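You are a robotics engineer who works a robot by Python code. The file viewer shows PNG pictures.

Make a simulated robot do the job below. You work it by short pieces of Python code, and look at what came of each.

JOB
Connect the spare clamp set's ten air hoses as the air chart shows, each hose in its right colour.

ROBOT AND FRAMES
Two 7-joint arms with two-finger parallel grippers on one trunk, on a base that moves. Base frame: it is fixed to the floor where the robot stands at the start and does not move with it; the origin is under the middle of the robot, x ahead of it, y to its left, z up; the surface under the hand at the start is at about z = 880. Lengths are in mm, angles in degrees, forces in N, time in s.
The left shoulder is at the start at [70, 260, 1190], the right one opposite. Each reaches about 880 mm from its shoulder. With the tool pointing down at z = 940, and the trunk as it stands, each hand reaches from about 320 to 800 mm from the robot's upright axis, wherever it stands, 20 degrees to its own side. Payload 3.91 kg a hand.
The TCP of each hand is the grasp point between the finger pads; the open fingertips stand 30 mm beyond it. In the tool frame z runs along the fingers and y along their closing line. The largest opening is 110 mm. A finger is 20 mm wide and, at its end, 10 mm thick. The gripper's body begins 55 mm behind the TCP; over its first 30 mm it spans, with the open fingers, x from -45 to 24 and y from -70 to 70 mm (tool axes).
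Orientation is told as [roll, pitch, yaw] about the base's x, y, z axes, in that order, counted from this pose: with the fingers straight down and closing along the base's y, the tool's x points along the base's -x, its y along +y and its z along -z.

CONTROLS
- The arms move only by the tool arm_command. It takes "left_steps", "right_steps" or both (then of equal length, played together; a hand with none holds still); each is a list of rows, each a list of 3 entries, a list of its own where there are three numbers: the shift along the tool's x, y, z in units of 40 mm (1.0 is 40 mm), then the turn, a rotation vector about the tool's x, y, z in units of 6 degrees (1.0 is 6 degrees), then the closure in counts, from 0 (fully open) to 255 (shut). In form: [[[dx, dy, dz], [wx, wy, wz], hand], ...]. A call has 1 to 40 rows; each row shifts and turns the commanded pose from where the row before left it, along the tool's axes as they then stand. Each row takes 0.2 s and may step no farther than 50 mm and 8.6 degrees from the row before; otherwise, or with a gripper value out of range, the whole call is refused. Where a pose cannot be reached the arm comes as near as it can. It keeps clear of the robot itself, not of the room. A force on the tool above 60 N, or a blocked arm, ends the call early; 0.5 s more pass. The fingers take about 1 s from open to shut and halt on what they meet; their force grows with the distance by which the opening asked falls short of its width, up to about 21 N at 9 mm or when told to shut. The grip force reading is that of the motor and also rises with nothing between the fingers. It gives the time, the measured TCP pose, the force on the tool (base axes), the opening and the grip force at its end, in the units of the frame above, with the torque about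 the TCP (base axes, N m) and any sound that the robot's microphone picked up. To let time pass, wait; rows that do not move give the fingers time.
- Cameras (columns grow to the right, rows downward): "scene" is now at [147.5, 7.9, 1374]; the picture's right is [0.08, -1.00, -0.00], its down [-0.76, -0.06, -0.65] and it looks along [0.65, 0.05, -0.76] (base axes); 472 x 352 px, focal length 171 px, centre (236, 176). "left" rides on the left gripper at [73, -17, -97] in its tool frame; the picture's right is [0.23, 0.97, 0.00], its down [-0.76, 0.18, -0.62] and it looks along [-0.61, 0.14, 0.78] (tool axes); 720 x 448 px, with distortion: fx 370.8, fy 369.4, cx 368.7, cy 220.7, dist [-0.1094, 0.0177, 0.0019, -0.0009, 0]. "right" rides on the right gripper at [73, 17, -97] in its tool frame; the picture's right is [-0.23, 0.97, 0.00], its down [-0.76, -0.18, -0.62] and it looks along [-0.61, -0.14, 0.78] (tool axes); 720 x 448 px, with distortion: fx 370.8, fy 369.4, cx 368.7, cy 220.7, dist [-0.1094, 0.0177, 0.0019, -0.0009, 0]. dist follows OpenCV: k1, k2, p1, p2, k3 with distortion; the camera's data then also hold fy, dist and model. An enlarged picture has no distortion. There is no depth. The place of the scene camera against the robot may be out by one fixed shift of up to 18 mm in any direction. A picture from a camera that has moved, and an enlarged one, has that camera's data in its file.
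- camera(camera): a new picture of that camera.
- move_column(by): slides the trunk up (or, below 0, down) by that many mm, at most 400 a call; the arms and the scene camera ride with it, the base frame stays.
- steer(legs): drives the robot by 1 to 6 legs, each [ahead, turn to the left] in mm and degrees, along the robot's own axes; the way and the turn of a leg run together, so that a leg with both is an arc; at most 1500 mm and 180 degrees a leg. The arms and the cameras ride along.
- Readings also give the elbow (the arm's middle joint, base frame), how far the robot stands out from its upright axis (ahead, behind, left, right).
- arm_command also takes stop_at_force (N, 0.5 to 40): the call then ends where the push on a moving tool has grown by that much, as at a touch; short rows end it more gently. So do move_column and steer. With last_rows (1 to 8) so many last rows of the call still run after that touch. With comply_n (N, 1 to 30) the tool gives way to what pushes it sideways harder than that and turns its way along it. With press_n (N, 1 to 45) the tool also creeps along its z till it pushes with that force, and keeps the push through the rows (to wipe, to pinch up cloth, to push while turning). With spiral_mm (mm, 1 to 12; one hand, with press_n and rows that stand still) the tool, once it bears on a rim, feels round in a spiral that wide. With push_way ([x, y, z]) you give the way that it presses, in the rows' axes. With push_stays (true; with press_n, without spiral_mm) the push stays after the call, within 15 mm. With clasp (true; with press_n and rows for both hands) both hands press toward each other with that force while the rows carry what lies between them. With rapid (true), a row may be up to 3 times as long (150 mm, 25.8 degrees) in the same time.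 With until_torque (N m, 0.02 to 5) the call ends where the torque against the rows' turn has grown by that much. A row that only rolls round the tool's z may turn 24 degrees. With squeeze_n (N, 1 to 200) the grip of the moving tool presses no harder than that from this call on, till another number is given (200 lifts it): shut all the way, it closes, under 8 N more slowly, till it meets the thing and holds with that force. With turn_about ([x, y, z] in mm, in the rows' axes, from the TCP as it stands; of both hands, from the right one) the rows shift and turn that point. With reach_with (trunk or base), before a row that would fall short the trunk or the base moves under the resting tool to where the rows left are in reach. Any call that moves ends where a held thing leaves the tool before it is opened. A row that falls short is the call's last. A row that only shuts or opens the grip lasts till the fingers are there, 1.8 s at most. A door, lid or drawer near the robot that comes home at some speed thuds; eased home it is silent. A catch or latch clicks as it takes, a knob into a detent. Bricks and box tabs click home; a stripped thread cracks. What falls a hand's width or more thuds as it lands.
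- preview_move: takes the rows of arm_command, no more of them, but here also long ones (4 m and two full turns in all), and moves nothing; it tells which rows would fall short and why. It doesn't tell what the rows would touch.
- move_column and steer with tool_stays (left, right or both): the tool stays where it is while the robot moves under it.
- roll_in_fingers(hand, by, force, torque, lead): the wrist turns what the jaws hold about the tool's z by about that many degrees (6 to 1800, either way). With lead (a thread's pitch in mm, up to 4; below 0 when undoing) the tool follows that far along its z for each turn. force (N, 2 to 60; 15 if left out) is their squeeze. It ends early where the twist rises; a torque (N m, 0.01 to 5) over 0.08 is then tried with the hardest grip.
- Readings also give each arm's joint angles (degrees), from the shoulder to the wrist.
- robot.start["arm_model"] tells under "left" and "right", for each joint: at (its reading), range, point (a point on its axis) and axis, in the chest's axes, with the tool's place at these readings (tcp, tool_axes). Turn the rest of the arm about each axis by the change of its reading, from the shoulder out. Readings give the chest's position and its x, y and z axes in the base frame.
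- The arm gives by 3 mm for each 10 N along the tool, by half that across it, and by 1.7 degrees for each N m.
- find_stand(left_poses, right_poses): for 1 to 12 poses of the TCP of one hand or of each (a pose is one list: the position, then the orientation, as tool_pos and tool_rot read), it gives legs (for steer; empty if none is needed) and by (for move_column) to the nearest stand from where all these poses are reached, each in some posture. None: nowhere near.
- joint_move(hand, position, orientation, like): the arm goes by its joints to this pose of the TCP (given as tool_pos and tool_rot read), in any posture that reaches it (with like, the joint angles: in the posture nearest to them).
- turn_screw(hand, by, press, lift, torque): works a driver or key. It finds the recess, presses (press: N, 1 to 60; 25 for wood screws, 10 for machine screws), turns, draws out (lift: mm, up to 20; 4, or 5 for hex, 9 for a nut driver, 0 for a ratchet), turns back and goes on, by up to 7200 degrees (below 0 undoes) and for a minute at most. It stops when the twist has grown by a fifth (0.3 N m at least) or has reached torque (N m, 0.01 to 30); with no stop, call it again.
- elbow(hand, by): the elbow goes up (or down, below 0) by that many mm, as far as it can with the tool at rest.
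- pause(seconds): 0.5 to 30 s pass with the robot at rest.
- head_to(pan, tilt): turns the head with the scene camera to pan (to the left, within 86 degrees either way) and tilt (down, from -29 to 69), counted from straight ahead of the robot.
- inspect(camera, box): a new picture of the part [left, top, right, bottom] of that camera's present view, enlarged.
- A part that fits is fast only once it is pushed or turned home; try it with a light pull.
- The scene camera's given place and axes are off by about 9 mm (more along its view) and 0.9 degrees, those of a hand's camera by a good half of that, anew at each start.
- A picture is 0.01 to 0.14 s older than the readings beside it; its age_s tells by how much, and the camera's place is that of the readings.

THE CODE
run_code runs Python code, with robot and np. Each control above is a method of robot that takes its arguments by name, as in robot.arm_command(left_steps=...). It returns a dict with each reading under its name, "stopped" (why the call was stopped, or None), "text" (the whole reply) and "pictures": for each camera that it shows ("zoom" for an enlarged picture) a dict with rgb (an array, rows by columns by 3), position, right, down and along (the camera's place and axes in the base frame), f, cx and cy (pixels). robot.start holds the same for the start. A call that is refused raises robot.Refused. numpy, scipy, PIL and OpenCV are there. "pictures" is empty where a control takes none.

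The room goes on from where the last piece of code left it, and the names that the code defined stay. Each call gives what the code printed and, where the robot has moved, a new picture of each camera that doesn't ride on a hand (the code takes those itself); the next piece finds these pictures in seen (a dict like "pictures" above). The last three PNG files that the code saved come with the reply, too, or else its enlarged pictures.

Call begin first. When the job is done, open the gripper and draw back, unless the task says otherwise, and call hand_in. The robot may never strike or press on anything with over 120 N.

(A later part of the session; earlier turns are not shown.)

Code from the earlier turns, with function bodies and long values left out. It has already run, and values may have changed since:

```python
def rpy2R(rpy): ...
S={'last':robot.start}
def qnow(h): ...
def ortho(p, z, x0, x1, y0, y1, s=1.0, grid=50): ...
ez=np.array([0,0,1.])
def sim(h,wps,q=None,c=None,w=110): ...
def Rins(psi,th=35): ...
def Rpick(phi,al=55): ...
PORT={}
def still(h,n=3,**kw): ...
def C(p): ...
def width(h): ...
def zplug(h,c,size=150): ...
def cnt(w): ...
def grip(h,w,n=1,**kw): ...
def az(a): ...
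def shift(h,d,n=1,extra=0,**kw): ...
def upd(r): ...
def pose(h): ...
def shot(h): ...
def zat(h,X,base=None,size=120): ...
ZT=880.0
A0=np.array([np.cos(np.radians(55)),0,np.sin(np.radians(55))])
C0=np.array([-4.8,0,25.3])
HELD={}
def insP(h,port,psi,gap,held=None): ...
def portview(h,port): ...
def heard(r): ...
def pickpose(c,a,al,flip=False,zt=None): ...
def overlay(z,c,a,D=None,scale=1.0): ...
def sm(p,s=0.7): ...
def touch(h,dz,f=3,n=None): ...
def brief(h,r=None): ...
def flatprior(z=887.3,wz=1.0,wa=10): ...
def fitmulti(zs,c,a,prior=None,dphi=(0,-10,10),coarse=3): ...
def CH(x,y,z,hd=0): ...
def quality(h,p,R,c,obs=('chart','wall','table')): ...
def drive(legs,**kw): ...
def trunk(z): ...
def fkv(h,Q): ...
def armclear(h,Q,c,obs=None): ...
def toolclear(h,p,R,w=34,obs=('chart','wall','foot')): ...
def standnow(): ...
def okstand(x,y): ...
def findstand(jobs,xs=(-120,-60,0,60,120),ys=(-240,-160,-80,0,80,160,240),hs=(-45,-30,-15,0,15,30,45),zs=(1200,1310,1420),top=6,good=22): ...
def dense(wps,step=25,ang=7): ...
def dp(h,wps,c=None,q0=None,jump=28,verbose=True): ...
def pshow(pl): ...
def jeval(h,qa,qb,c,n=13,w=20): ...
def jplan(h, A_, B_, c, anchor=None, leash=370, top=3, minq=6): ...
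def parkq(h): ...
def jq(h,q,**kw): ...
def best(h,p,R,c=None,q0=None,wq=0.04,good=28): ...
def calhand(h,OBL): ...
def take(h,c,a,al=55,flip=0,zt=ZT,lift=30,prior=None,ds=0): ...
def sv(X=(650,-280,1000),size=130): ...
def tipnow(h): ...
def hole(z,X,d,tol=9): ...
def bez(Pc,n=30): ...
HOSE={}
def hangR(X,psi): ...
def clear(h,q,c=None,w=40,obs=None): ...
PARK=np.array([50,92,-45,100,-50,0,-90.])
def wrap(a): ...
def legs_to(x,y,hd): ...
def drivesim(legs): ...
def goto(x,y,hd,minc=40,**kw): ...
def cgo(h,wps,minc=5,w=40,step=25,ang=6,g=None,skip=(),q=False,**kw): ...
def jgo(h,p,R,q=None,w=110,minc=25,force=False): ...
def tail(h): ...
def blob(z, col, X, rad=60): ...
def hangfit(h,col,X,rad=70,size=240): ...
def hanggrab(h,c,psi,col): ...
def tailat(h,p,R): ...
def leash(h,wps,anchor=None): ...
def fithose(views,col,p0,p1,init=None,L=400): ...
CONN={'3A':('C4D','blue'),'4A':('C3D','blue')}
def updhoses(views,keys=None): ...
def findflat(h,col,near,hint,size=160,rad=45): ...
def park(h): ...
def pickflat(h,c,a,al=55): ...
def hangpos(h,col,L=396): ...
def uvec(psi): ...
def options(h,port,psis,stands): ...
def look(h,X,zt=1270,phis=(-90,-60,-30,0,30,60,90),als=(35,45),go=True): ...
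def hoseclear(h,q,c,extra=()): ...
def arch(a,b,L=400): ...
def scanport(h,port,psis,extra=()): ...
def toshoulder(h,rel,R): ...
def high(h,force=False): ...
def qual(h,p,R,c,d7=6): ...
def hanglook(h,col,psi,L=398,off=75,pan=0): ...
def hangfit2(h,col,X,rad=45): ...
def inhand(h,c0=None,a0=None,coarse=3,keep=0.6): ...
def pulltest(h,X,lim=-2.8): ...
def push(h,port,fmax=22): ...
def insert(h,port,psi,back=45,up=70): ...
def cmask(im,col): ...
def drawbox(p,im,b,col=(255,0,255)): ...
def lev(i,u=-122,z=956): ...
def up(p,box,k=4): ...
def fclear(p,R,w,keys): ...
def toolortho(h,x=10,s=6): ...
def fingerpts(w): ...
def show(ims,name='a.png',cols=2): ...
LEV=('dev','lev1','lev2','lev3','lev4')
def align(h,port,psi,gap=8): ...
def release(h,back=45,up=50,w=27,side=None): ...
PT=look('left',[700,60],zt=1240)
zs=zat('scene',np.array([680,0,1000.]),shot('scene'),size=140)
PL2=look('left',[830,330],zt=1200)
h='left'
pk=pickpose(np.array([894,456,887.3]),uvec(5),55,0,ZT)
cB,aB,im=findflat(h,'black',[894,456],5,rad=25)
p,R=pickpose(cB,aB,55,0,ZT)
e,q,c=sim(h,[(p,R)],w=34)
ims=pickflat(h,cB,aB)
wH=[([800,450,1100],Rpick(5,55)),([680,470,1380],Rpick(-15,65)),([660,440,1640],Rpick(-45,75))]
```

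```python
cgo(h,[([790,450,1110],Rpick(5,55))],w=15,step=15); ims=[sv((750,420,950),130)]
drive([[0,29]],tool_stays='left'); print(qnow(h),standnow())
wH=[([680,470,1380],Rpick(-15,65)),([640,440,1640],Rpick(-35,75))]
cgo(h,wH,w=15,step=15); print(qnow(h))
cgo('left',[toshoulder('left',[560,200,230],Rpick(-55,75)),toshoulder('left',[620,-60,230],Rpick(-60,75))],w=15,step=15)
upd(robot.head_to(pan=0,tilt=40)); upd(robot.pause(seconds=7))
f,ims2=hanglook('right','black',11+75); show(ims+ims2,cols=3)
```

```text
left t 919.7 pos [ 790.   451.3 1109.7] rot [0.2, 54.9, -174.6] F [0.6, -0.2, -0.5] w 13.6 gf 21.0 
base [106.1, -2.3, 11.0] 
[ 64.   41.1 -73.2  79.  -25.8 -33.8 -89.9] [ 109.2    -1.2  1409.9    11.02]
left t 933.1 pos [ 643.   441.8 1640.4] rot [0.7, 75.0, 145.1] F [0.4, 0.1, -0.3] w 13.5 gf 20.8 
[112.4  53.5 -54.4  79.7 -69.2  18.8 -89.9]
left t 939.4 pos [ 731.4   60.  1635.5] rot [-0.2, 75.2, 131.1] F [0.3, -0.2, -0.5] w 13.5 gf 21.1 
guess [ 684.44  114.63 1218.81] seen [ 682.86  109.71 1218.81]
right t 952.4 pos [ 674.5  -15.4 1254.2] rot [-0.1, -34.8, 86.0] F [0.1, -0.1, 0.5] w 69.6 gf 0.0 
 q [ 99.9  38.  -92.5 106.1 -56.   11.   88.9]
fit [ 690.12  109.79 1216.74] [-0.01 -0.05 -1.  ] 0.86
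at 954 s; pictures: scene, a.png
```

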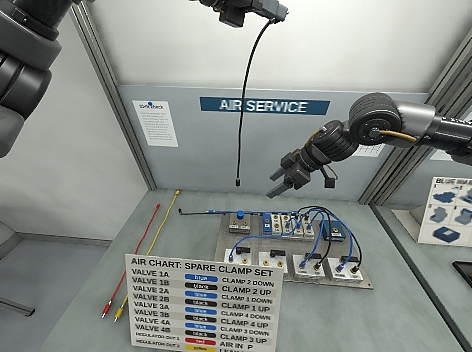

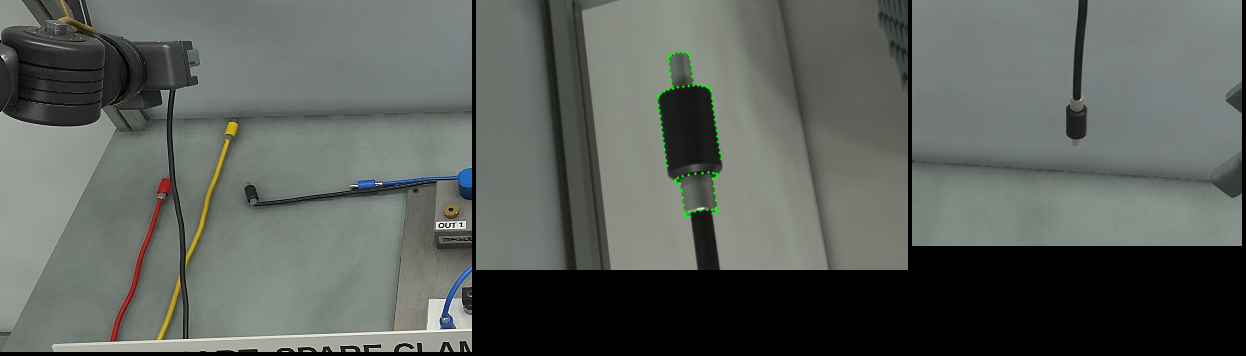

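```python
ims=hanggrab('right',f[0],86,'black')[1:]
wL=[([700,160,1520],rpy2R([0,50,150])),([690,240,1440],rpy2R([0,10,205]))]; wL2=[([690,260,1220],Rins(-85,35))]
psi=90; pr,Rr=insP('right','C1U',psi,8); wR=[(pr+[45,0,200],Rr)]; wR2=[(pr+[10,-5,50],Rr)]
print(leash('left',wL),sim('left',wL+wL2,w=15)[:2]); print(sim('right',wR+wR2+[(pr-ez*21,Rr)],w=15))
cgo('left',wL,w=15,step=20)
print(leash('right',wR)); assert leash('right',wR)[1]<385; cgo('right',wR,w=15,step=15)
print(leash('left',wL2)); cgo('left',wL2,w=15,step=20)
print(leash('right',wR2)); assert leash('right',wR2)[1]<375; cgo('right',wR2,w=15,step=12,skip=LEV,stop_at_force=4); ims.append(sv((600,60,1080),150)); ims.append(sm(shot('right'),.6))
show(ims,cols=3)
```

```text
fit [ 690.19  108.99 1216.7 ] [-0.01 -0.04 -1.  ] 0.85
 fit [ 689.37  109.5  1216.58] [ 0.   -0.01 -1.  ] 0.78
right t 959.6 pos [ 689.9   93.9 1237.6] rot [0.0, -34.8, 85.8] F [0.6, 0.2, -0.9] w 13.5 gf 21.1 
inhand c [-1.64 -0.32 26.4 ] angle 52.4 ay 0.009 good [0.69, 0.65, 0.63]
(228, 384) (0.0, array([ 94.18,  27.88, -90.33,  71.67, -68.88,  29.73,  44.7 ]))
(0.0, array([  65.75,   29.83, -103.52,  102.85,  -31.18,  -15.99,   67.62]), {'chart': (31, 'tool'), 'foot': (54, 'tool'), 'wall': (230, 'tool'), 'table': (66, 'tool'), 'dev': (6, 'tool'), 'knob': (146, 'tool'), 'postL': (584, 'tool'), 'postR': (383, 'upper'), 'lev1': (-1, 'tool'), 'lev2': (47, 'tool'), 'lev3': (94, 'tool'), 'lev4': (214, 'tool'), 'arm': (173, 'wrist'), 'hose': (14, 'tool')})
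left t 964.3 pos [ 689.4  239.5 1439.4] rot [-0.3, 10.1, -154.9] F [-0.5, 0.1, -0.7] w 13.5 gf 21.0 
(227, 307)
right t 966.6 pos [ 610.4   37.6 1186.5] rot [-0.2, -36.5, 90.1] F [0.4, -0.5, 0.3] w 13.5 gf 21.2 
(207, 306)
left t 970.1 pos [ 687.8  259.9 1220.9] rot [-0.1, -34.8, -85.4] F [-0.6, -1.0, 0.3] w 13.5 gf 21.1 
(208, 291)
right t 976.8 pos [ 572.8   34.1 1034.8] rot [0.4, -36.4, 89.8] F [0.3, 0.4, 0.6] w 13.5 gf 21.3 
  near {'chart': (30, 'tool'), 'hose': (32, 'tool')}
at 977 s; pictures: scene, a.png
```

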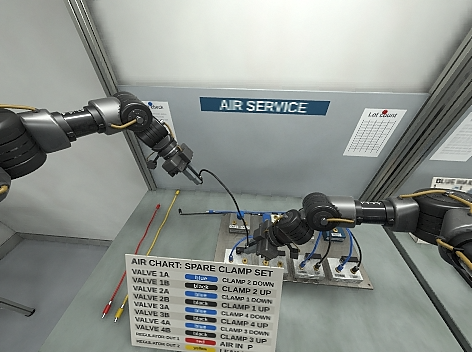

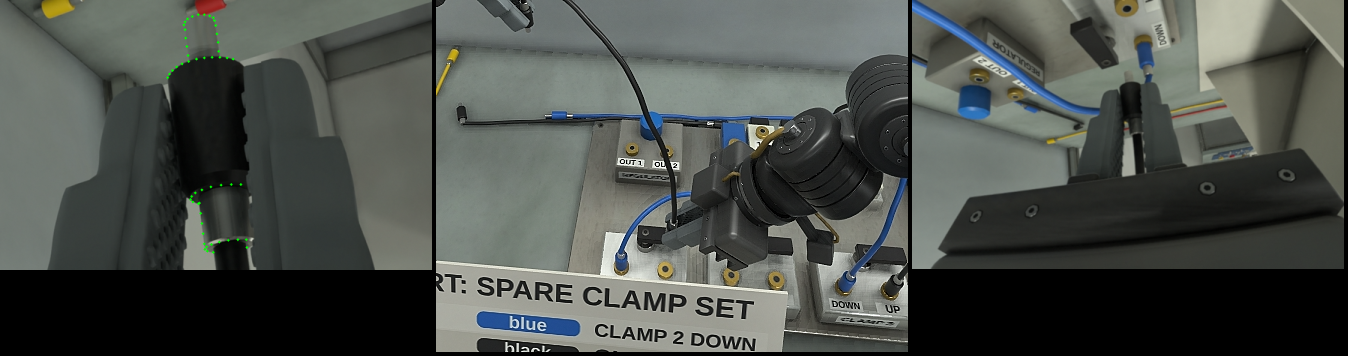

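```python
ims=align('right','C1U',psi); ok=push('right','C1U'); print(ok)
z,im2,tip=portview('right','C1U'); ims=[ims[1],sm(z,.6)]
if ok:
    release('right',back=40,up=0,w=20,side=[-0.7,0,0])
    p,R=pose('right'); cgo('right',[(p+[20,0,60],R),(p+[35,-10,230],R)],w=20,skip=LEV,step=15,stop_at_force=5)
    jq('right',PARK,w=20); ims.append(sv((650,100,1050),170))
show(ims,cols=3)
```

```text
near {'lev1': (11, 'tool'), 'hose': (17, 'tool')}
inhand c [-1.09 -0.14 25.17] angle 54.3 ay 0.005 good [0.79, 0.81, 0.81]
hole True port corr [ 2.44 -0.7  -0.58] tip-port [-0.87  2.03  9.13] axis [-0.    0.01 -1.  ]
entered [-0.8  0.1 -6.5] [1.1, 2.7, 4.1] False
   ['heard: snap']
snap True [  0.1   0.3 -12.4] [-1.0, 0.1, 14.9]
pull [1.3, 4.5, -3.0] depth -12.6
pressed [0.7, 0.0, 10.7] -12.3
True
right t 1006.4 pos [567.   12.6 995.1] rot [-0.2, -36.9, 90.5] F [-0.2, 0.1, 0.8] w 19.6 gf 0.1 
right t 1016.4 pos [ 601.5    2.9 1225.5] rot [-0.2, -36.8, 90.4] F [-0.1, 0.4, 0.3] w 19.6 gf 0.0 
right t 1020.5 pos [ 728.5 -506.8 1247.3] rot [3.1, 44.6, -158.6] F [-0.3, -0.6, 0.5] w 19.6 gf 0.1 
 q [ 62.6  91.6 -56.5 100.1 -51.3  -0.5 -90.1]
at 1021 s; pictures: scene, a.png
```

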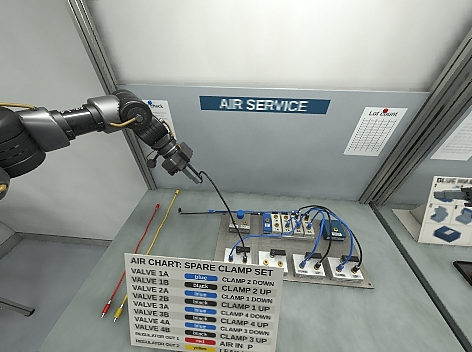

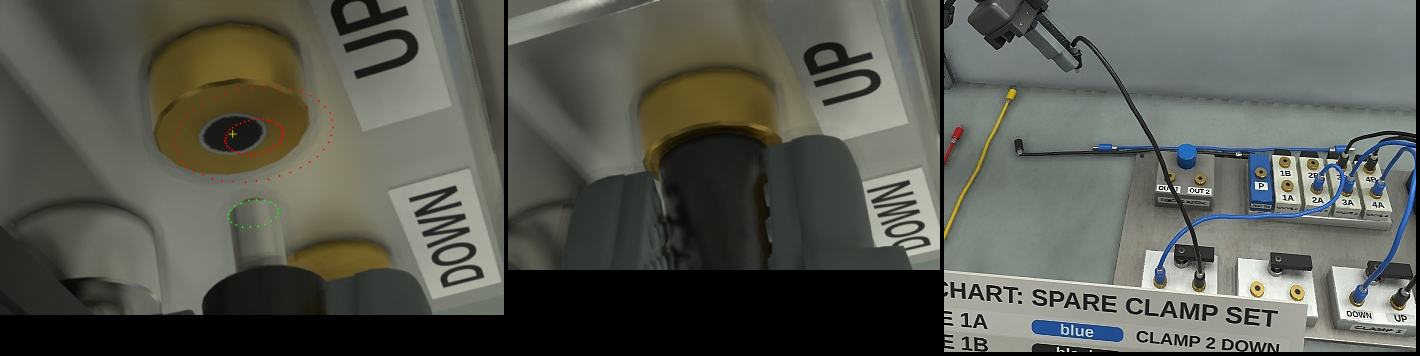

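```python
h='left'
cgo(h,[([720,140,1200],Rins(-90,35))],w=15,step=15); drive([[0,-20]],tool_stays='left')
cgo(h,[([760,0,1170],Rins(-105,35))],w=15,step=15); drive([[0,-20]],tool_stays='left'); print(qnow(h),standnow())
upd(robot.head_to(pan=25,tilt=52))
psi=-120; pl_,Rl=insP(h,'2B',psi,8); u=uvec(psi)
w2=[(pl_-u*30+[0,0,100],Rl),(pl_-u*15+[0,0,40],Rl)]; print(leash(h,w2,PORT['C1U']+ez*34),sim(h,w2+[(pl_,Rl)],w=15)[2]['wall'])
cgo(h,w2,w=15,step=12,stop_at_force=4); ims=[sv((700,-20,1030),130)]; ims+=align(h,'2B',psi); show(ims,cols=3)
```

```text
left t 1025.2 pos [ 719.6  139.9 1199.4] rot [-0.2, -34.9, -89.4] F [-0.1, 0.1, 0.4] w 13.5 gf 21.0 
base [108.9, -1.8, -9.0] 
left t 1031.7 pos [ 759.7    0.3 1169.8] rot [0.3, -35.0, -105.1] F [-0.8, -0.1, -0.1] w 13.5 gf 20.6 
base [108.6, 1.2, -29.5] 
[ 91.5  56.2 -94.6  92.6 -58.1  22.   56.7] [ 108.9     0.3  1404.1   -29.05]
(281, 303) (50, 'wrist')
left t 1044.3 pos [ 807.2  -68.9 1042.1] rot [-0.2, -35.8, -120.0] F [-0.1, 0.2, -0.7] w 13.5 gf 21.3 
  near {'hose': (32, 'tool')}
inhand c [-4.63 -0.28 24.75] angle 53.8 ay 0.002 good [0.8, 0.78, 0.8]
hole True port corr [ 2.12 -0.94  0.06] tip-port [-2.54 -0.21  8.44] axis [ 0.01  0.   -1.  ]
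at 1047 s; pictures: scene, a.png
```

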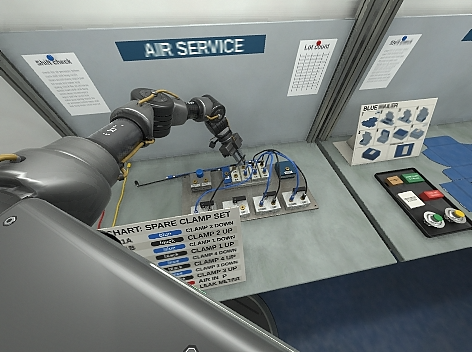

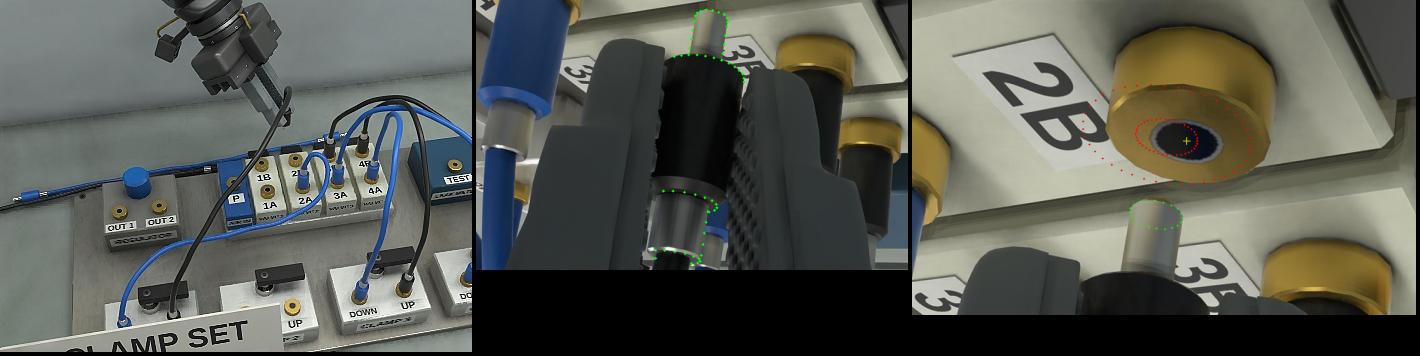

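```python
ok=push(h,'2B'); print(ok); assert ok
release(h,back=45,up=80)
cgo('left',[([790,0,1250],Rins(-115,25))],w=30)
PT=look('left',[720,40],zt=1250); zs=zat('scene',np.array([680,0,1000.]),shot('scene'),size=130)
CONN['2B']=('C1U','black'); ims=updhoses([PT,zs],['2B']); print(np.round(HOSE['2B'][::3]).tolist())
PL2=look('left',[780,330],zt=1200)
show([ims[0],ims[1]],'b.png'); ortho(C(PL2),887,620,980,50,600,s=1.8).save('a.png')
```

```text
entered [-0.6 -0.3 -5.9] [-0.4, -1.3, 3.7] False
   ['heard: snap']
snap True [  0.2  -1.3 -13.2] [-0.9, 0.6, 14.9]
pull [-1.6, -2.7, -4.6] depth -13.2
pressed [-1.4, -1.7, 11.5] -12.8
True
left t 1073.8 pos [ 819.1  -50.3 1112.9] rot [0.1, -36.1, -119.7] F [-0.2, -0.3, 0.2] w 27.5 gf 0.1 
left t 1075.7 pos [ 790.8   -0.5 1248.5] rot [0.2, -24.6, -115.3] F [-0.6, -0.6, -1.1] w 27.5 gf 0.0 
left t 1080.0 pos [ 720.3   20.1 1249.9] rot [0.2, 44.9, 90.3] F [0.2, 0.1, 0.0] w 110.0 gf 0.1 
 q [ 108.9   69.1 -108.9  114.   -41.7   15.9  -98. ]
2B 41 apex [ 663.  -41. 1090.]
[[789.0, -99.0, 986.0], [776.0, -117.0, 992.0], [753.0, -113.0, 1018.0], [725.0, -95.0, 1049.0], [694.0, -69.0, 1076.0], [663.0, -41.0, 1090.0], [634.0, -13.0, 1088.0], [609.0, 10.0, 1070.0], [588.0, 30.0, 1037.0], [573.0, 45.0, 996.0]]
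left t 1082.6 pos [ 796.9  320.3 1199.8] rot [0.2, 45.2, 150.2] F [0.5, -0.4, 0.4] w 110.0 gf 0.1 
 q [ 101.6  102.2 -102.9  111.4  -44.2   -7.9  -85.9]
at 1083 s; pictures: scene, b.png, a.png
```

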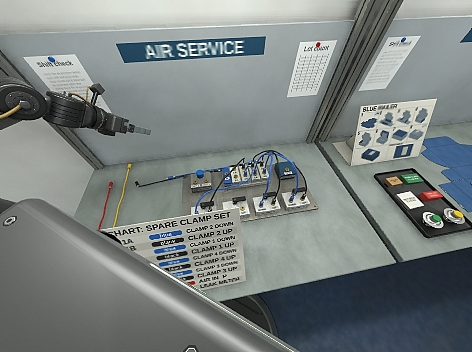

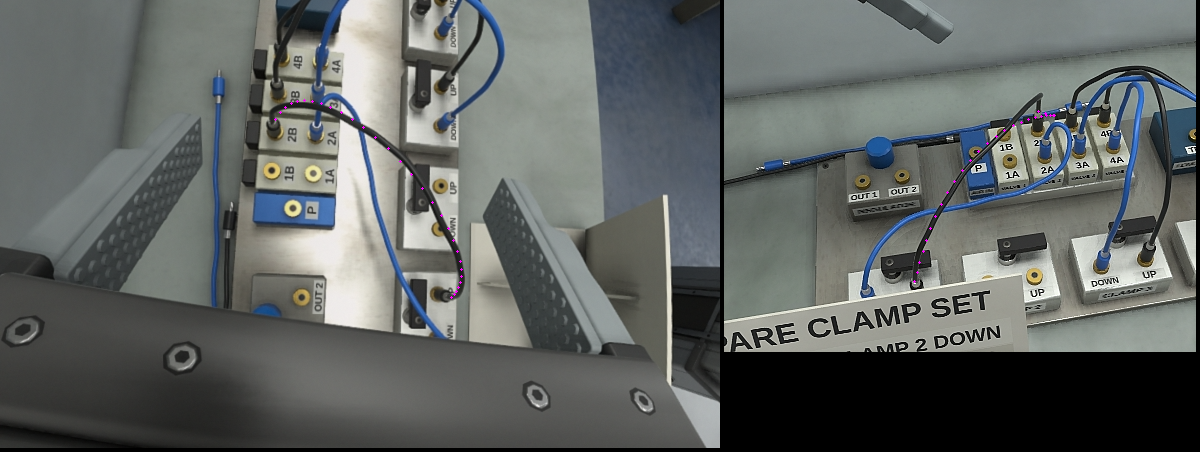

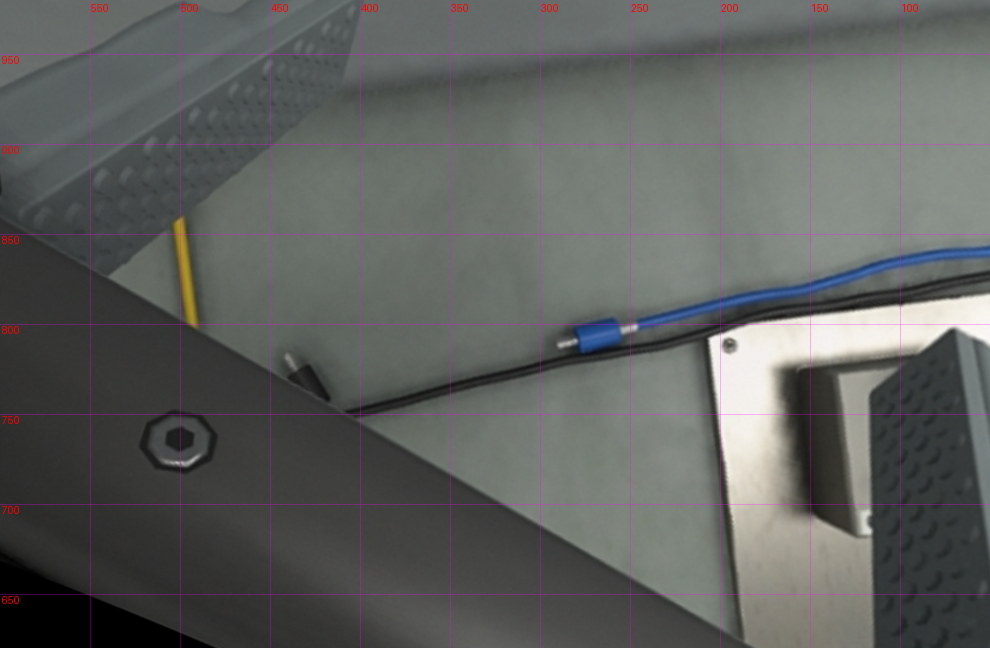

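```python
cB4,aB4,im1=findflat('left','blue',[794,268],104,rad=30)
cK3,aK3=np.array([766,427,887.3]),uvec(38)
for name,c,a,c2,ph2 in (('K3',cK3,aK3,np.array([690,415,887.3]),112),('B4',cB4,aB4,np.array([800,390,887.3]),97)):
  for hd in (-29,-15,0):
    for flip in (0,1):
        p,R=pickpose(c,a,0,flip,ZT); p2,R2=pickpose(c2,uvec(ph2),0,flip,ZT); cc=CH(109,0,1410,hd)
        pl=dp('left',[(p+ez*120,R),(p,R),(p2,R2),(p2+ez*100,R2)],cc,verbose=False); print(name,hd,flip,end=' '); pshow(pl) if pl else print('--')
show([im1])
```

```text
plug [793.66 268.08 887.41] 103.9 0.82
K3 -29 0 cost 53 min q 13.6 n 21 [  90.   80. -118.   76.  -64.    7.  -26.] [ 21.  88. -48.  94. -63.  -3.  55.]
K3 -29 1 --
K3 -15 0 cost 21 min q 21.4 n 21 [  92.   55. -125.   65.  -60.   14.  -23.] [  87.   65. -115.   86.  -62.    1.   58.]
K3 -15 1 --
K3 0 0 --
K3 0 1 --
B4 -29 0 cost 12 min q 20.0 n 15 [  90.   64. -117.   82.  -64.    4.   61.] [  89.   71. -122.   69.  -58.   11.   37.]
B4 -29 1 cost 12 min q 20.0 n 15 [  90.   64. -117.   82.  -64.    4. -119.] [  89.   71. -122.   69.  -58.   11. -143.]
B4 -15 0 cost 11 min q 20.7 n 15 [  90.   39. -118.   66.  -63.   11.   58.] [  86.   46. -120.   52.  -61.   17.   34.]
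B4 -15 1 cost 11 min q 20.7 n 15 [  90.   39. -118.   66.  -63.   11. -122.] [  86.   46. -120.   52.  -61.   17. -146.]
B4 0 0 --
B4 0 1 --
at 1083 s; pictures: a.png
```

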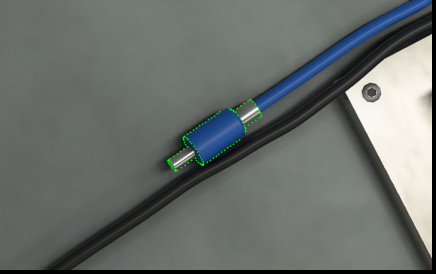

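```python
def topgrab(h,col,near,hint,flip=0,w=28):
    c=np.array([near[0],near[1],887.3]); p,R=pickpose(c,uvec(hint),0,flip,ZT); grip(h,44)
    jgo(h,p+ez*130,R,w=44); cgo(h,[(p+ez*50,R)],q=True)
    z=zplug(h,c,size=220); f=fitmulti([z],c,uvec(hint),flatprior(wz=3),coarse=9,dphi=(0,-12,12)); print('plug',f[0],round(az(f[1]),1),round(f[3],2))
    if f[3]<0.5: show([overlay(z,*f[:3])]); raise Exception('poor fit')
    p,R=pickpose(f[0],f[1],0,flip,ZT); cgo(h,[(p+ez*20,R)],g=cnt(w),step=12,skip=('table','dev'),q=True)
    r=touch(h,pose(h)[0][2]-p[2]+0.5,f=3,n=12); print('touch',bool(r['stopped']),pose(h)[0][2]-p[2])
    if pose(h)[0][2]-p[2]>4: shift(h,[0,0,30],n=3); show([overlay(z,*f[:3])]); raise Exception('finger on something')
    grip(h,0,n=2); brief(h)
    if not 12<width(h)<15.5: raise Exception('odd width')
    shift(h,[0,0,8],n=2); return overlay(z,*f[:3],.6)
def putdown(h,c,phi,flip=0,w=30):
    p,R=pickpose(np.array([c[0],c[1],887.3]),uvec(phi),0,flip,ZT); cgo(h,[(p+ez*8,R)],step=8,ang=5,skip=('table','dev'),w=15)
    touch(h,8,f=3,n=5); still(h,3); grip(h,w,n=2); shift(h,[0,0,60],n=4,extra=1)
goto(109,0,-17); h='left'; upd(robot.head_to(pan=40,tilt=48))
ims=[topgrab(h,'black',[766,427],38)]; putdown(h,[690,415],112); ims.append(sv((760,300,900),130)); ims.append(sm(shot(h),.6)); show(ims,cols=3)
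```

```text
[[0.0, 12.0]] {'wall': (93, 'left', 'tool')}
base [109.7, -0.9, -17.1] 
[ 109.     -1.8  1408.8   -17.12]
left t 1089.1 pos [ 763.3  426.1 1040.3] rot [0.0, -0.1, -142.0] F [0.7, -0.3, -0.3] w 43.6 gf 0.1 
 q [  94.8   59.1 -125.9   69.   -60.9   13.3  -22.4]
plug [765.07 426.37 887.43] 32.4 0.78
touch False 0.3789771392939656
left t 1095.0 pos [762.6 424.9 911. ] rot [0.0, 0.3, -147.6] F [0.1, 0.0, -0.1] w 13.7 gf 20.9 
left t 1099.6 pos [690.4 414.7 917.2] rot [-0.1, 0.1, -67.8] F [0.6, -0.5, -1.2] w 13.7 gf 21.3
at 1104 s; pictures: scene, a.png
```

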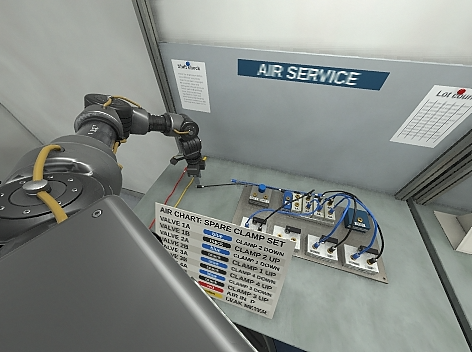

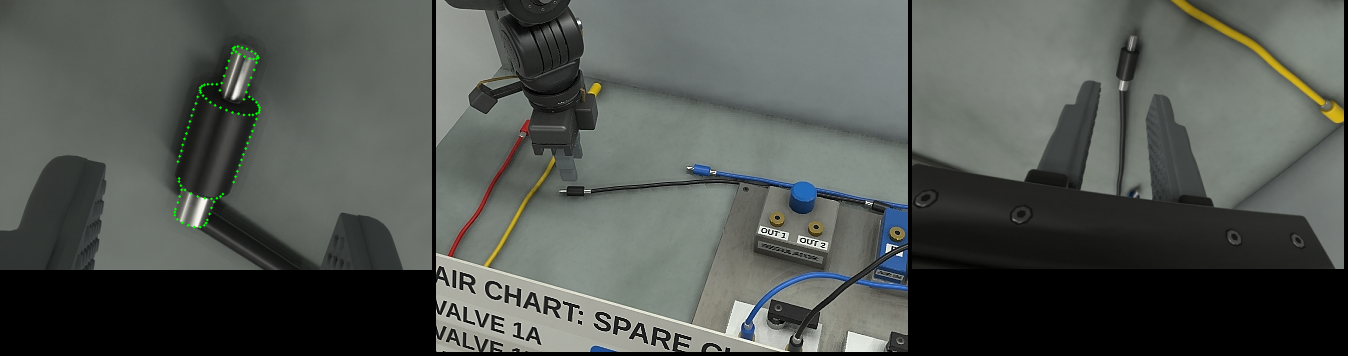

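```python
shift(h,[0,0,70],n=3)
ims=[topgrab(h,'blue',[794,268],104)]; putdown(h,[800,385],97); ims.append(sv((780,250,900),130)); ims.append(sm(shot(h),.6)); show(ims,cols=3)
```

```text
left t 1107.7 pos [ 794.4  266.4 1039.2] rot [-0.1, 0.0, -76.2] F [-0.9, 0.7, -0.2] w 43.4 gf 0.0 
 q [  91.6   43.3 -119.6   69.8  -63.5   10.7   59.8]
plug [798.65 265.87 887.67] 102.5 0.83
touch True 5.802461437073703
Traceback (most recent call last):
  File "code138", line 3, in <module>
    ims=[topgrab(h,'blue',[794,268],104)]; putdown(h,[800,385],97); ims.append(sv((780,250,900),130)); ims.append(sm(shot(h),.6)); show(ims,cols=3)
         ~~~~~~~^^^^^^^^^^^^^^^^^^^^^^^^
  File "code137", line 9, in topgrab
    if pose(h)[0][2]-p[2]>4: shift(h,[0,0,30],n=3); show([overlay(z,*f[:3])]); raise Exception('finger on something')
                                                                               ^^^^^^^^^^^^^^^^^^^^^^^^^^^^^^^^^^^^^^
Exception: finger on something
at 1114 s; pictures: scene, a.png
```

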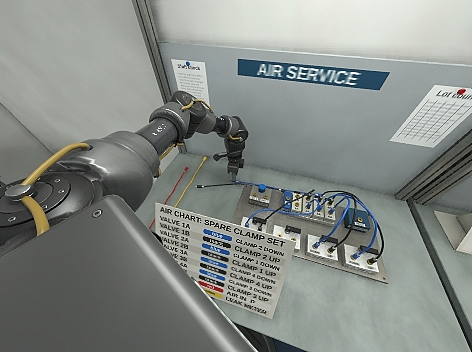

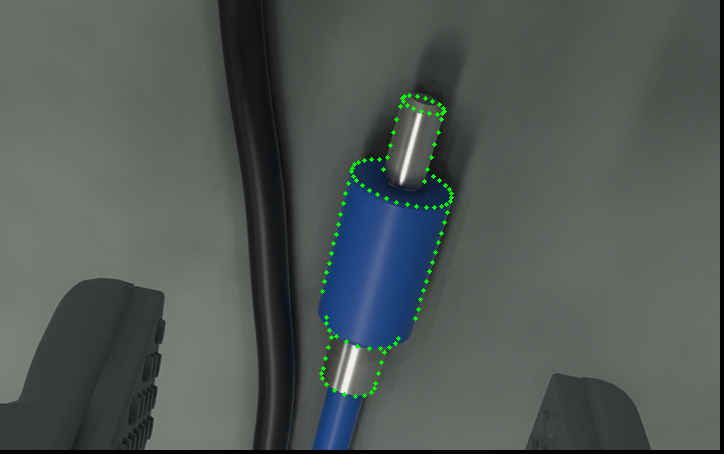

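```python
c=np.array([798.6,265.9,887.3]); z=zplug(h,c,size=220); f=fitmulti([z],c,uvec(102),flatprior(wz=3),coarse=6,dphi=(0,)); print(f[0],az(f[1]),f[3]); c,a=f[0],uvec(az(f[1]))
nb=np.array([a[1],-a[0],0]); p,R=pickpose(c+a*25.5+nb*1.2,a,0,0,ZT)
cgo(h,[(p+ez*30,R)],g=cnt(13),step=10,skip=('table','dev')); cgo(h,[(p+ez*14,R)],step=8,skip=('table','dev'),q=True)
z=zplug(h,c+a*18,size=200); f=fitmulti([z],c,a,flatprior(wz=3),coarse=3,dphi=(0,)); pp,RR=pose(h); print('plug in tool',RR.T@(f[0]+f[1]*20-pp),f[3])
show([overlay(z,*f[:3],.7)])
```

```text
[797.46 266.24 887.62] 102.6539529359413 0.8380952380952381
left t 1115.2 pos [793.4 289.3 940.2] rot [-0.3, 0.0, -77.5] F [0.7, 0.3, -0.8] w 12.8 gf 0.0 
plug in tool [-5.61 -1.29 36.97] 0.8478260869565217
at 1116 s; pictures: scene, a.png
```

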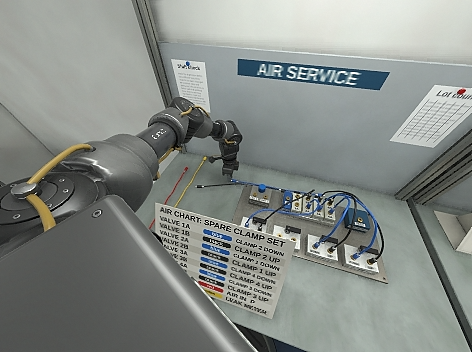

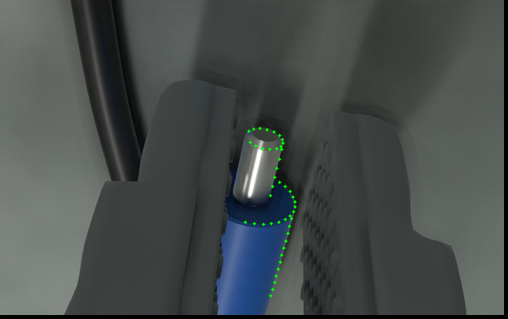

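```python
r=touch(h,pose(h)[0][2]-p[2]+0.3,f=3,n=9); print(bool(r['stopped']),pose(h)[0][2]-p[2]); assert pose(h)[0][2]-p[2]<3
grip(h,0,n=2); brief(h); assert 3<width(h)<8
shift(h,[0,0,4],n=2)
p2,R2=pickpose(np.array([805,385,887.3])+uvec(95)*25.5,uvec(95),0,0,ZT); cgo(h,[(p2+ez*4,R2)],step=8,ang=5,skip=('table','dev'),w=15)
touch(h,4,f=3,n=3); still(h,3); grip(h,24,n=2); shift(h,[0,0,120],n=6,extra=1)
show([sv((780,250,900),130),sm(shot(h),.6)])
```

```text
False -0.5258578729030887
left t 1119.1 pos [793.8 289.7 909.8] rot [-0.2, 0.0, -77.5] F [1.2, 0.6, -0.2] w 4.9 gf 21.2 
left t 1123.2 pos [801.3 408.3 915.5] rot [0.1, -0.1, -84.8] F [0.8, 0.3, -0.1] w 4.9 gf 20.9
at 1128 s; pictures: scene, a.png
```

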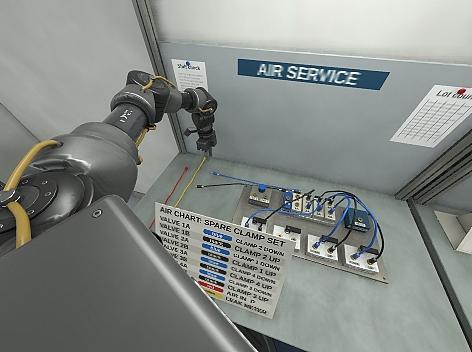

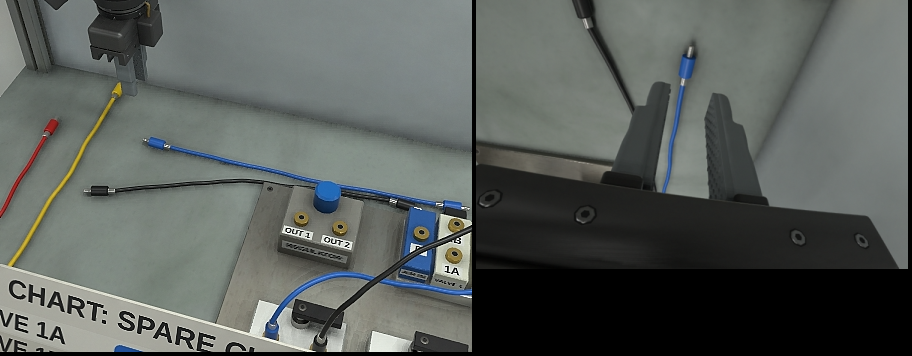

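```python
pk=pickpose(np.array([803,385,887.3]),uvec(95),55,0,ZT); p,R=pk
for hd in (35,45,55,65):
    c=CH(109,0,1410,hd); Q,s=qual('right',p,R,c); print(hd,s.max(initial=-1).round(),qual('right',p+ez*180,R,c)[1].max(initial=-1).round())
HELD['right']=(C0,A0); sts=[(109,0,1410,hd) for hd in (-15,0,12,25)]
options('right','C2D',(55,65,75,85),sts); options('right','C2U',(30,40,50,60),sts)
shift(h,[-40,0,150],n=6); high('left'); high('right'); goto(109,0,52); park('left')
h='right'; grip(h,34); jgo(h,p+[0,0,200],R,w=34); print(sim(h,[(p+[0,0,70],R),(p,R)],w=34))
cgo(h,[(p+[0,0,90],R)])
cB,aB,im=findflat(h,'blue',[803,385],95,rad=35); upd(robot.head_to(pan=-25,tilt=45)); show([im,sv((800,250,950),150)])
```

```text
35 -1.0 36.0
45 -1.0 53.0
55 23.0 51.0
65 23.0 41.0
[109, 0, 1410, -15] 55:q20/32 h46 c29 w371 | 65:q31/34 h41 c46 w360 | 75:q34/34 h40 c51 w350 | 85:q32/34 h28 c59 w341
[109, 0, 1410, 0] 55:q20/23 h46 c29 w371 | 65:q31/26 h41 c46 w360 | 75:q42/29 h40 c51 w350 | 85:q43/32 h28 c59 w341
[109, 0, 1410, 12] 55:q20/-1 h46 c29 w371 | 65:q30/15 h41 c46 w360 | 75:q33/18 h40 c51 w350 | 85:q35/22 h24 c59 w341
[109, 0, 1410, 25] 55:q19/3 h46 c29 w371 | 65:q20/5 h41 c46 w360 | 75:q23/7 h36 c51 w350 | 85:q26/-1 h20 c59 w341
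[109, 0, 1410, -15] 30:q24/29 h30 c35 w394 | 40:q37/31 h21 c48 w388 | 50:q41/33 h11 c54 w377 | 60:q41/37 h-1 c61 w366
[109, 0, 1410, 0] 30:q23/14 h30 c35 w395 | 40:q32/18 h22 c47 w388 | 50:q34/20 h11 c54 w377 | 60:q36/22 h-1 c61 w366
[109, 0, 1410, 12] 30:q23/-1 h30 c35 w395 | 40:q23/7 h22 c47 w388 | 50:q25/9 h11 c54 w377 | 60:q27/-1 h-1 c61 w366
[109, 0, 1410, 25] 30:q14/-1 h30 c35 w358 | 40:q15/-1 h22 c47 w388 | 50:q16/-1 h11 c54 w377 | 60:q18/3 h-1 c61 w366
left t 1132.7 pos [ 702.4   89.4 1369. ] rot [0.3, 49.9, 123.3] F [-0.7, -0.4, -0.2] w 24.0 gf 0.0 
 q [117.6  62.3 -97.3 123.8 -51.4  -1.  -62.3]
right t 1135.2 pos [ 548.7 -406.6 1372.6] rot [0.0, 50.0, -157.1] F [0.3, 0.4, 0.5] w 19.6 gf 0.1 
 q [118.2  62.1 -96.9 123.7 -52.   -0.4 -62. ]
[[0.0, 69.0]] {}
base [110.5, -0.2, 52.0] 
[ 110.1     0.2  1409.1    51.67]
left t 1142.2 pos [ -55.2  782.1 1250.4] rot [-2.7, 44.5, -138.8] F [0.5, 0.0, -0.6] w 24.0 gf 0.1 
 q [ 79.5  91.4 -74.   99.7 -50.7  -0.4 -90.6]
right t 1145.0 pos [ 804.6  366.6 1104.3] rot [-0.2, 55.2, -85.1] F [-0.5, -0.3, 0.4] w 34.4 gf 0.1 
 q [  80.1   46.4 -107.6   71.1  -10.2   14.9  -99. ]
(0.2, array([  54.13,   20.37, -102.88,   14.84,    5.11,   40.09, -103.21]), {'chart': (70, 'upper'), 'foot': (234, 'tool'), 'wall': (58, 'tool'), 'table': (9, 'tool'), 'dev': (34, 'wrist'), 'knob': (36, 'wrist'), 'postL': (263, 'tool'), 'postR': (488, 'upper'), 'lev1': (143, 'fore'), 'lev2': (188, 'fore'), 'lev3': (265, 'upper'), 'lev4': (360, 'upper'), 'arm': (390, 'upper'), 'hose': (61, 'upper')})
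right t 1146.4 pos [804.8 368.5 997.3] rot [-0.3, 55.2, -85.2] F [0.2, 0.3, 0.2] w 34.4 gf 0.1 
plug [804.99 384.87 890.19] 95.2 0.83
at 1148 s; pictures: scene, a.png
```

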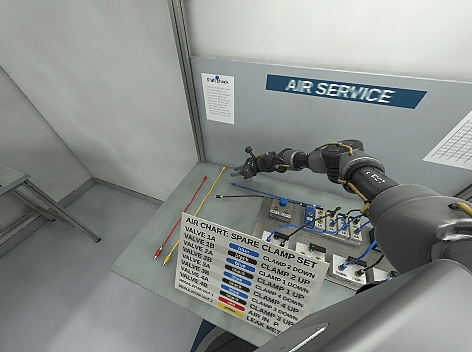

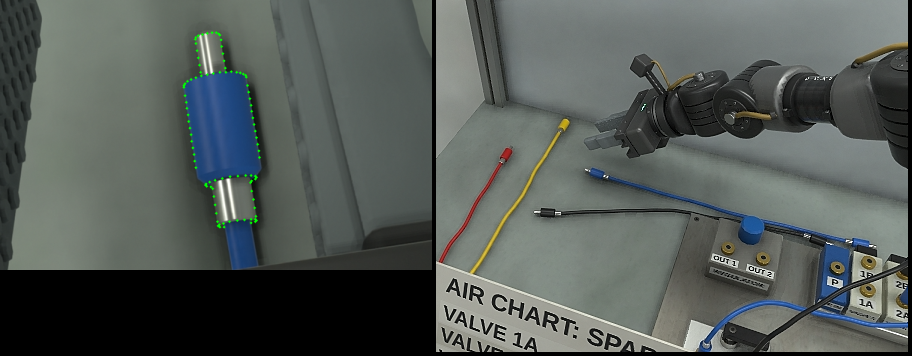

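```python
drive([[0,8]],tool_stays='right'); print(qnow(h))
ims=pickflat(h,cB,aB)
cgo(h,[([795,360,1100],Rpick(100,55))],w=15,step=12); ims.append(sv((800,200,980),150))
wH=[([760,330,1380],Rpick(110,65)),([620,420,1640],Rpick(119,75))]
cgo(h,wH,w=15,step=15); cgo(h,[toshoulder(h,[620,80,230],Rpick(60,75))],w=15,step=15)
ims.append(sv((780,250,900),150)); show(ims,cols=2)
```

```text
base [105.5, -3.2, 59.7] 
[  65.1   52.3 -105.    66.     1.2   15.7 -102.2]
right t 1153.4 pos [806.2 367.5 931.1] rot [0.3, 55.2, -84.5] F [-0.3, -0.1, -0.3] w 34.4 gf 0.0 
[804.54 385.3  887.05] 95.8 0.82
 touch True [806.2 365.9 904.3] plan z 905.7
right t 1157.3 pos [805.8 366.1 904.4] rot [-0.4, 54.7, -84.7] F [0.5, -0.9, 1.5] w 13.5 gf 21.1 
inhand c [-4.23 -0.25 26.62] angle 52.3 ay 0.004 good [0.85, 0.87, 0.87]
right t 1161.5 pos [ 795.5  361.  1100. ] rot [0.1, 54.9, -80.2] F [-0.1, -0.8, -0.3] w 13.5 gf 20.7 
right t 1170.8 pos [ 620.6  420.3 1640.2] rot [-0.8, 75.2, -61.6] F [-0.5, 0.6, -0.3] w 13.5 gf 21.4 
right t 1175.7 pos [ 355.9  574.7 1638.9] rot [0.9, 75.3, -59.8] F [-0.7, 0.7, -0.6] w 13.5 gf 21.3
at 1176 s; pictures: scene, a.png
```

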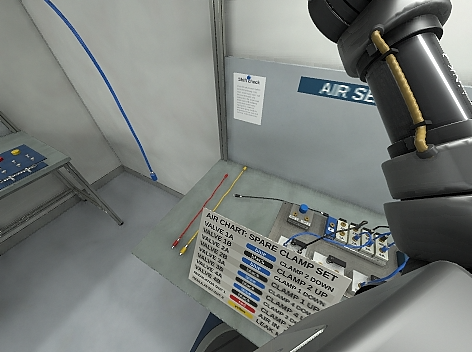

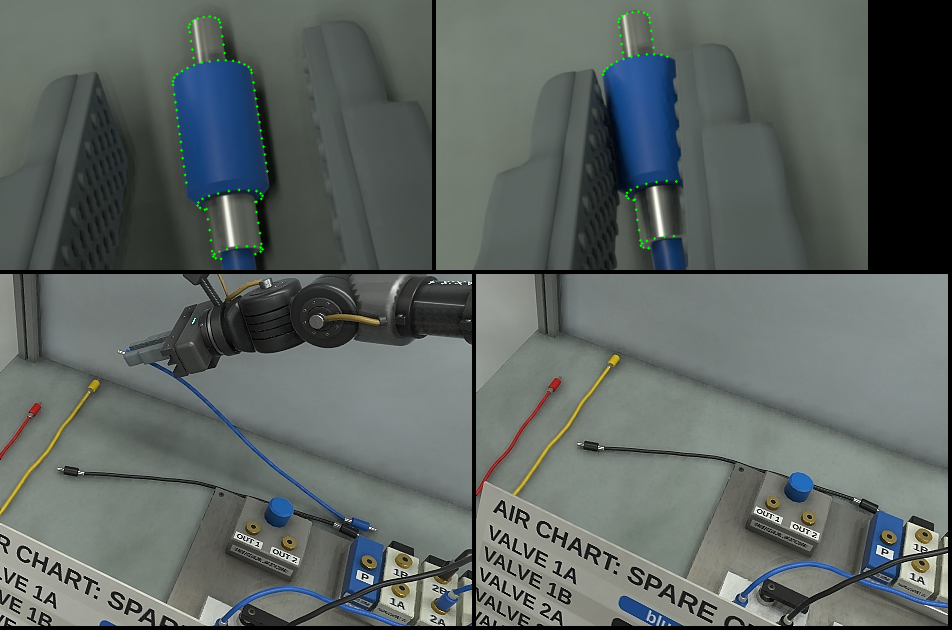

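```python
goto(109,0,-3); upd(robot.head_to(pan=0,tilt=40)); upd(robot.pause(seconds=7))
f,ims=hanglook('left','blue',-3-75); assert f[3]>0.6
ims=hanggrab('left',f[0],-78,'blue')[1:]
psi=70; pr,Rr=insP('right','C2D',psi,8); print(pr)
wR=[([680,-20,1520],rpy2R([0,50,-135])),([660,-70,1450],rpy2R([0,15,175]))]
wL=[([700,170,1230],Rins(-90,35))]
wR2=[([620,-70,1300],rpy2R([0,-15,110])),(pr+[20,-10,190],Rr),(pr+[5,-10,50],Rr)]
print(leash('right',wR),sim('right',wR,w=15)[:2],sim('right',wR,w=15)[2]['arm']); print(sim('left',wL,w=15)[:2]); print(sim('right',wR+wR2+[(pr,Rr)],w=15)); pshow(dp('right',[pose('right')]+wR+wR2+[(pr,Rr)],q0=qnow('right'))); show(ims)
```

```text
[[0.0, -63.0]] {}
base [108.9, -0.5, -3.1] 
[ 109.1     0.6  1410.1    -3.06]
guess [ 693.21  -15.38 1222.12] seen [ 692.95   -8.77 1222.12]
left t 1192.6 pos [ 665.7  113.4 1256.1] rot [0.1, -35.0, -77.8] F [-0.7, 1.0, 0.4] w 69.7 gf 0.0 
 q [ 107.9   40.2 -105.2  107.8  -46.5   14.3   90.2]
fit [ 696.29  -10.41 1220.57] [-0.01  0.03 -1.  ] 0.85
 fit [ 696.34  -10.07 1220.24] [-0.01  0.03 -1.  ] 0.8
 fit [ 696.1    -9.27 1220.57] [-0.    0.01 -1.  ] 0.85
left t 1199.6 pos [ 692.7    5.9 1240.4] rot [-0.4, -34.5, -77.7] F [0.3, 0.7, -0.4] w 13.7 gf 20.7 
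inhand c [-1.42 -0.4  25.85] angle 55.5 ay -0.006 good [0.8, 0.8, 0.85]
[568.34 -42.87 984.59]
(210, 384) (0.0, array([ 134.22,    1.02, -105.54,   77.24,  -82.99,   31.59,  -14.09])) (98, 'tool')
(0.0, array([ 106.33,   41.08, -111.06,   93.35,  -46.82,   29.6 ,   65.93]))
(0.0, array([ 61.65,  26.51, -94.2 , 103.85, -38.42, -24.03,  73.8 ]), {'chart': (20, 'tool'), 'foot': (73, 'tool'), 'wall': (221, 'tool'), 'table': (86, 'tool'), 'dev': (26, 'tool'), 'knob': (201, 'tool'), 'postL': (611, 'tool'), 'postR': (439, 'upper'), 'lev1': (68, 'tool'), 'lev2': (13, 'tool'), 'lev3': (88, 'tool'), 'lev4': (180, 'tool'), 'arm': (43, 'tool'), 'hose': (42, 'tool')})
cost 45 min q 20.4 n 43 [122.  16. -84.  79. -35.   6. -64.] [  65.   26. -100.  104.  -34.  -23.   76.]
at 1200 s; pictures: scene, a.png
```

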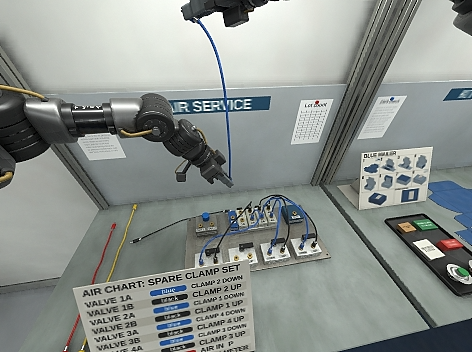

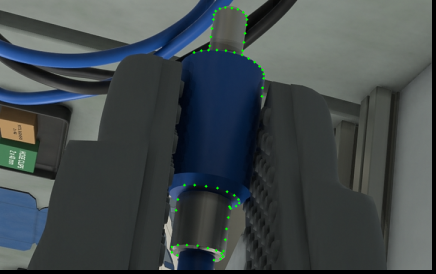

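```python
psi=75; pr,Rr=insP('right','C2D',psi,8)
wR=[([680,-20,1520],rpy2R([0,50,-135])),([650,-80,1440],rpy2R([0,20,178]))]
wL=[([700,160,1205],Rins(-90,35))]
wR2=[([620,-80,1300],rpy2R([0,-15,110])),(pr+[32,-10,190],Rr),(pr+[20,-12,70],Rr),(pr+[3,-8,35],Rr)]
cgo('right',wR,w=15,step=20); print(leash('left',wL)); cgo('left',wL,w=15,step=15); print(leash('right',wR2+[(pr,Rr)]),sim('right',wR2+[(pr,Rr),(pr-ez*21,Rr)],w=15))
cgo('right',wR2[:2],w=15,step=15); upd(robot.head_to(pan=0,tilt=50)); ims=[sv((620,20,1100),180)]
cgo('right',wR2[2:],w=15,step=12,skip=LEV,stop_at_force=4); ims.append(sv((600,-20,1050),130)); ims+=align('right','C2D',psi); show(ims,cols=2)
```

```text
right t 1203.8 pos [ 650.   -80.2 1440.5] rot [0.1, 19.8, 178.0] F [-0.8, -0.4, 0.1] w 13.5 gf 20.9 
(207, 320)
left t 1206.5 pos [ 699.7  160.3 1206.5] rot [0.3, -34.9, -90.1] F [-1.1, 0.0, -0.6] w 13.7 gf 21.3 
(205, 319) (0.0, array([  64.74,   25.27, -102.3 ,   99.34,  -31.9 ,  -17.33,   69.21]), {'chart': (29, 'tool'), 'foot': (52, 'tool'), 'wall': (276, 'tool'), 'table': (65, 'tool'), 'dev': (5, 'tool'), 'knob': (199, 'tool'), 'postL': (697, 'tool'), 'postR': (442, 'upper'), 'lev1': (67, 'tool'), 'lev2': (3, 'tool'), 'lev3': (73, 'tool'), 'lev4': (164, 'tool'), 'arm': (198, 'tool'), 'hose': (33, 'tool')})
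right t 1211.4 pos [ 602.   -54.6 1173. ] rot [-0.2, -36.5, 75.2] F [0.2, 0.5, 0.4] w 13.5 gf 21.0 
right t 1219.2 pos [ 572.1  -51.1 1021.4] rot [0.3, -36.8, 74.7] F [-0.9, 0.0, -0.1] w 13.5 gf 21.2 
  near {'chart': (27, 'tool')}
  near {'lev2': (12, 'tool')}
inhand c [-4.47 -0.29 27.07] angle 51.8 ay 0.006 good [0.9, 0.8, 0.83]
hole True port corr [ 1.63 -1.19 -0.71] tip-port [-0.99  1.37  8.71] axis [ 0.   -0.02 -1.  ]
at 1221 s; pictures: scene, a.png
```

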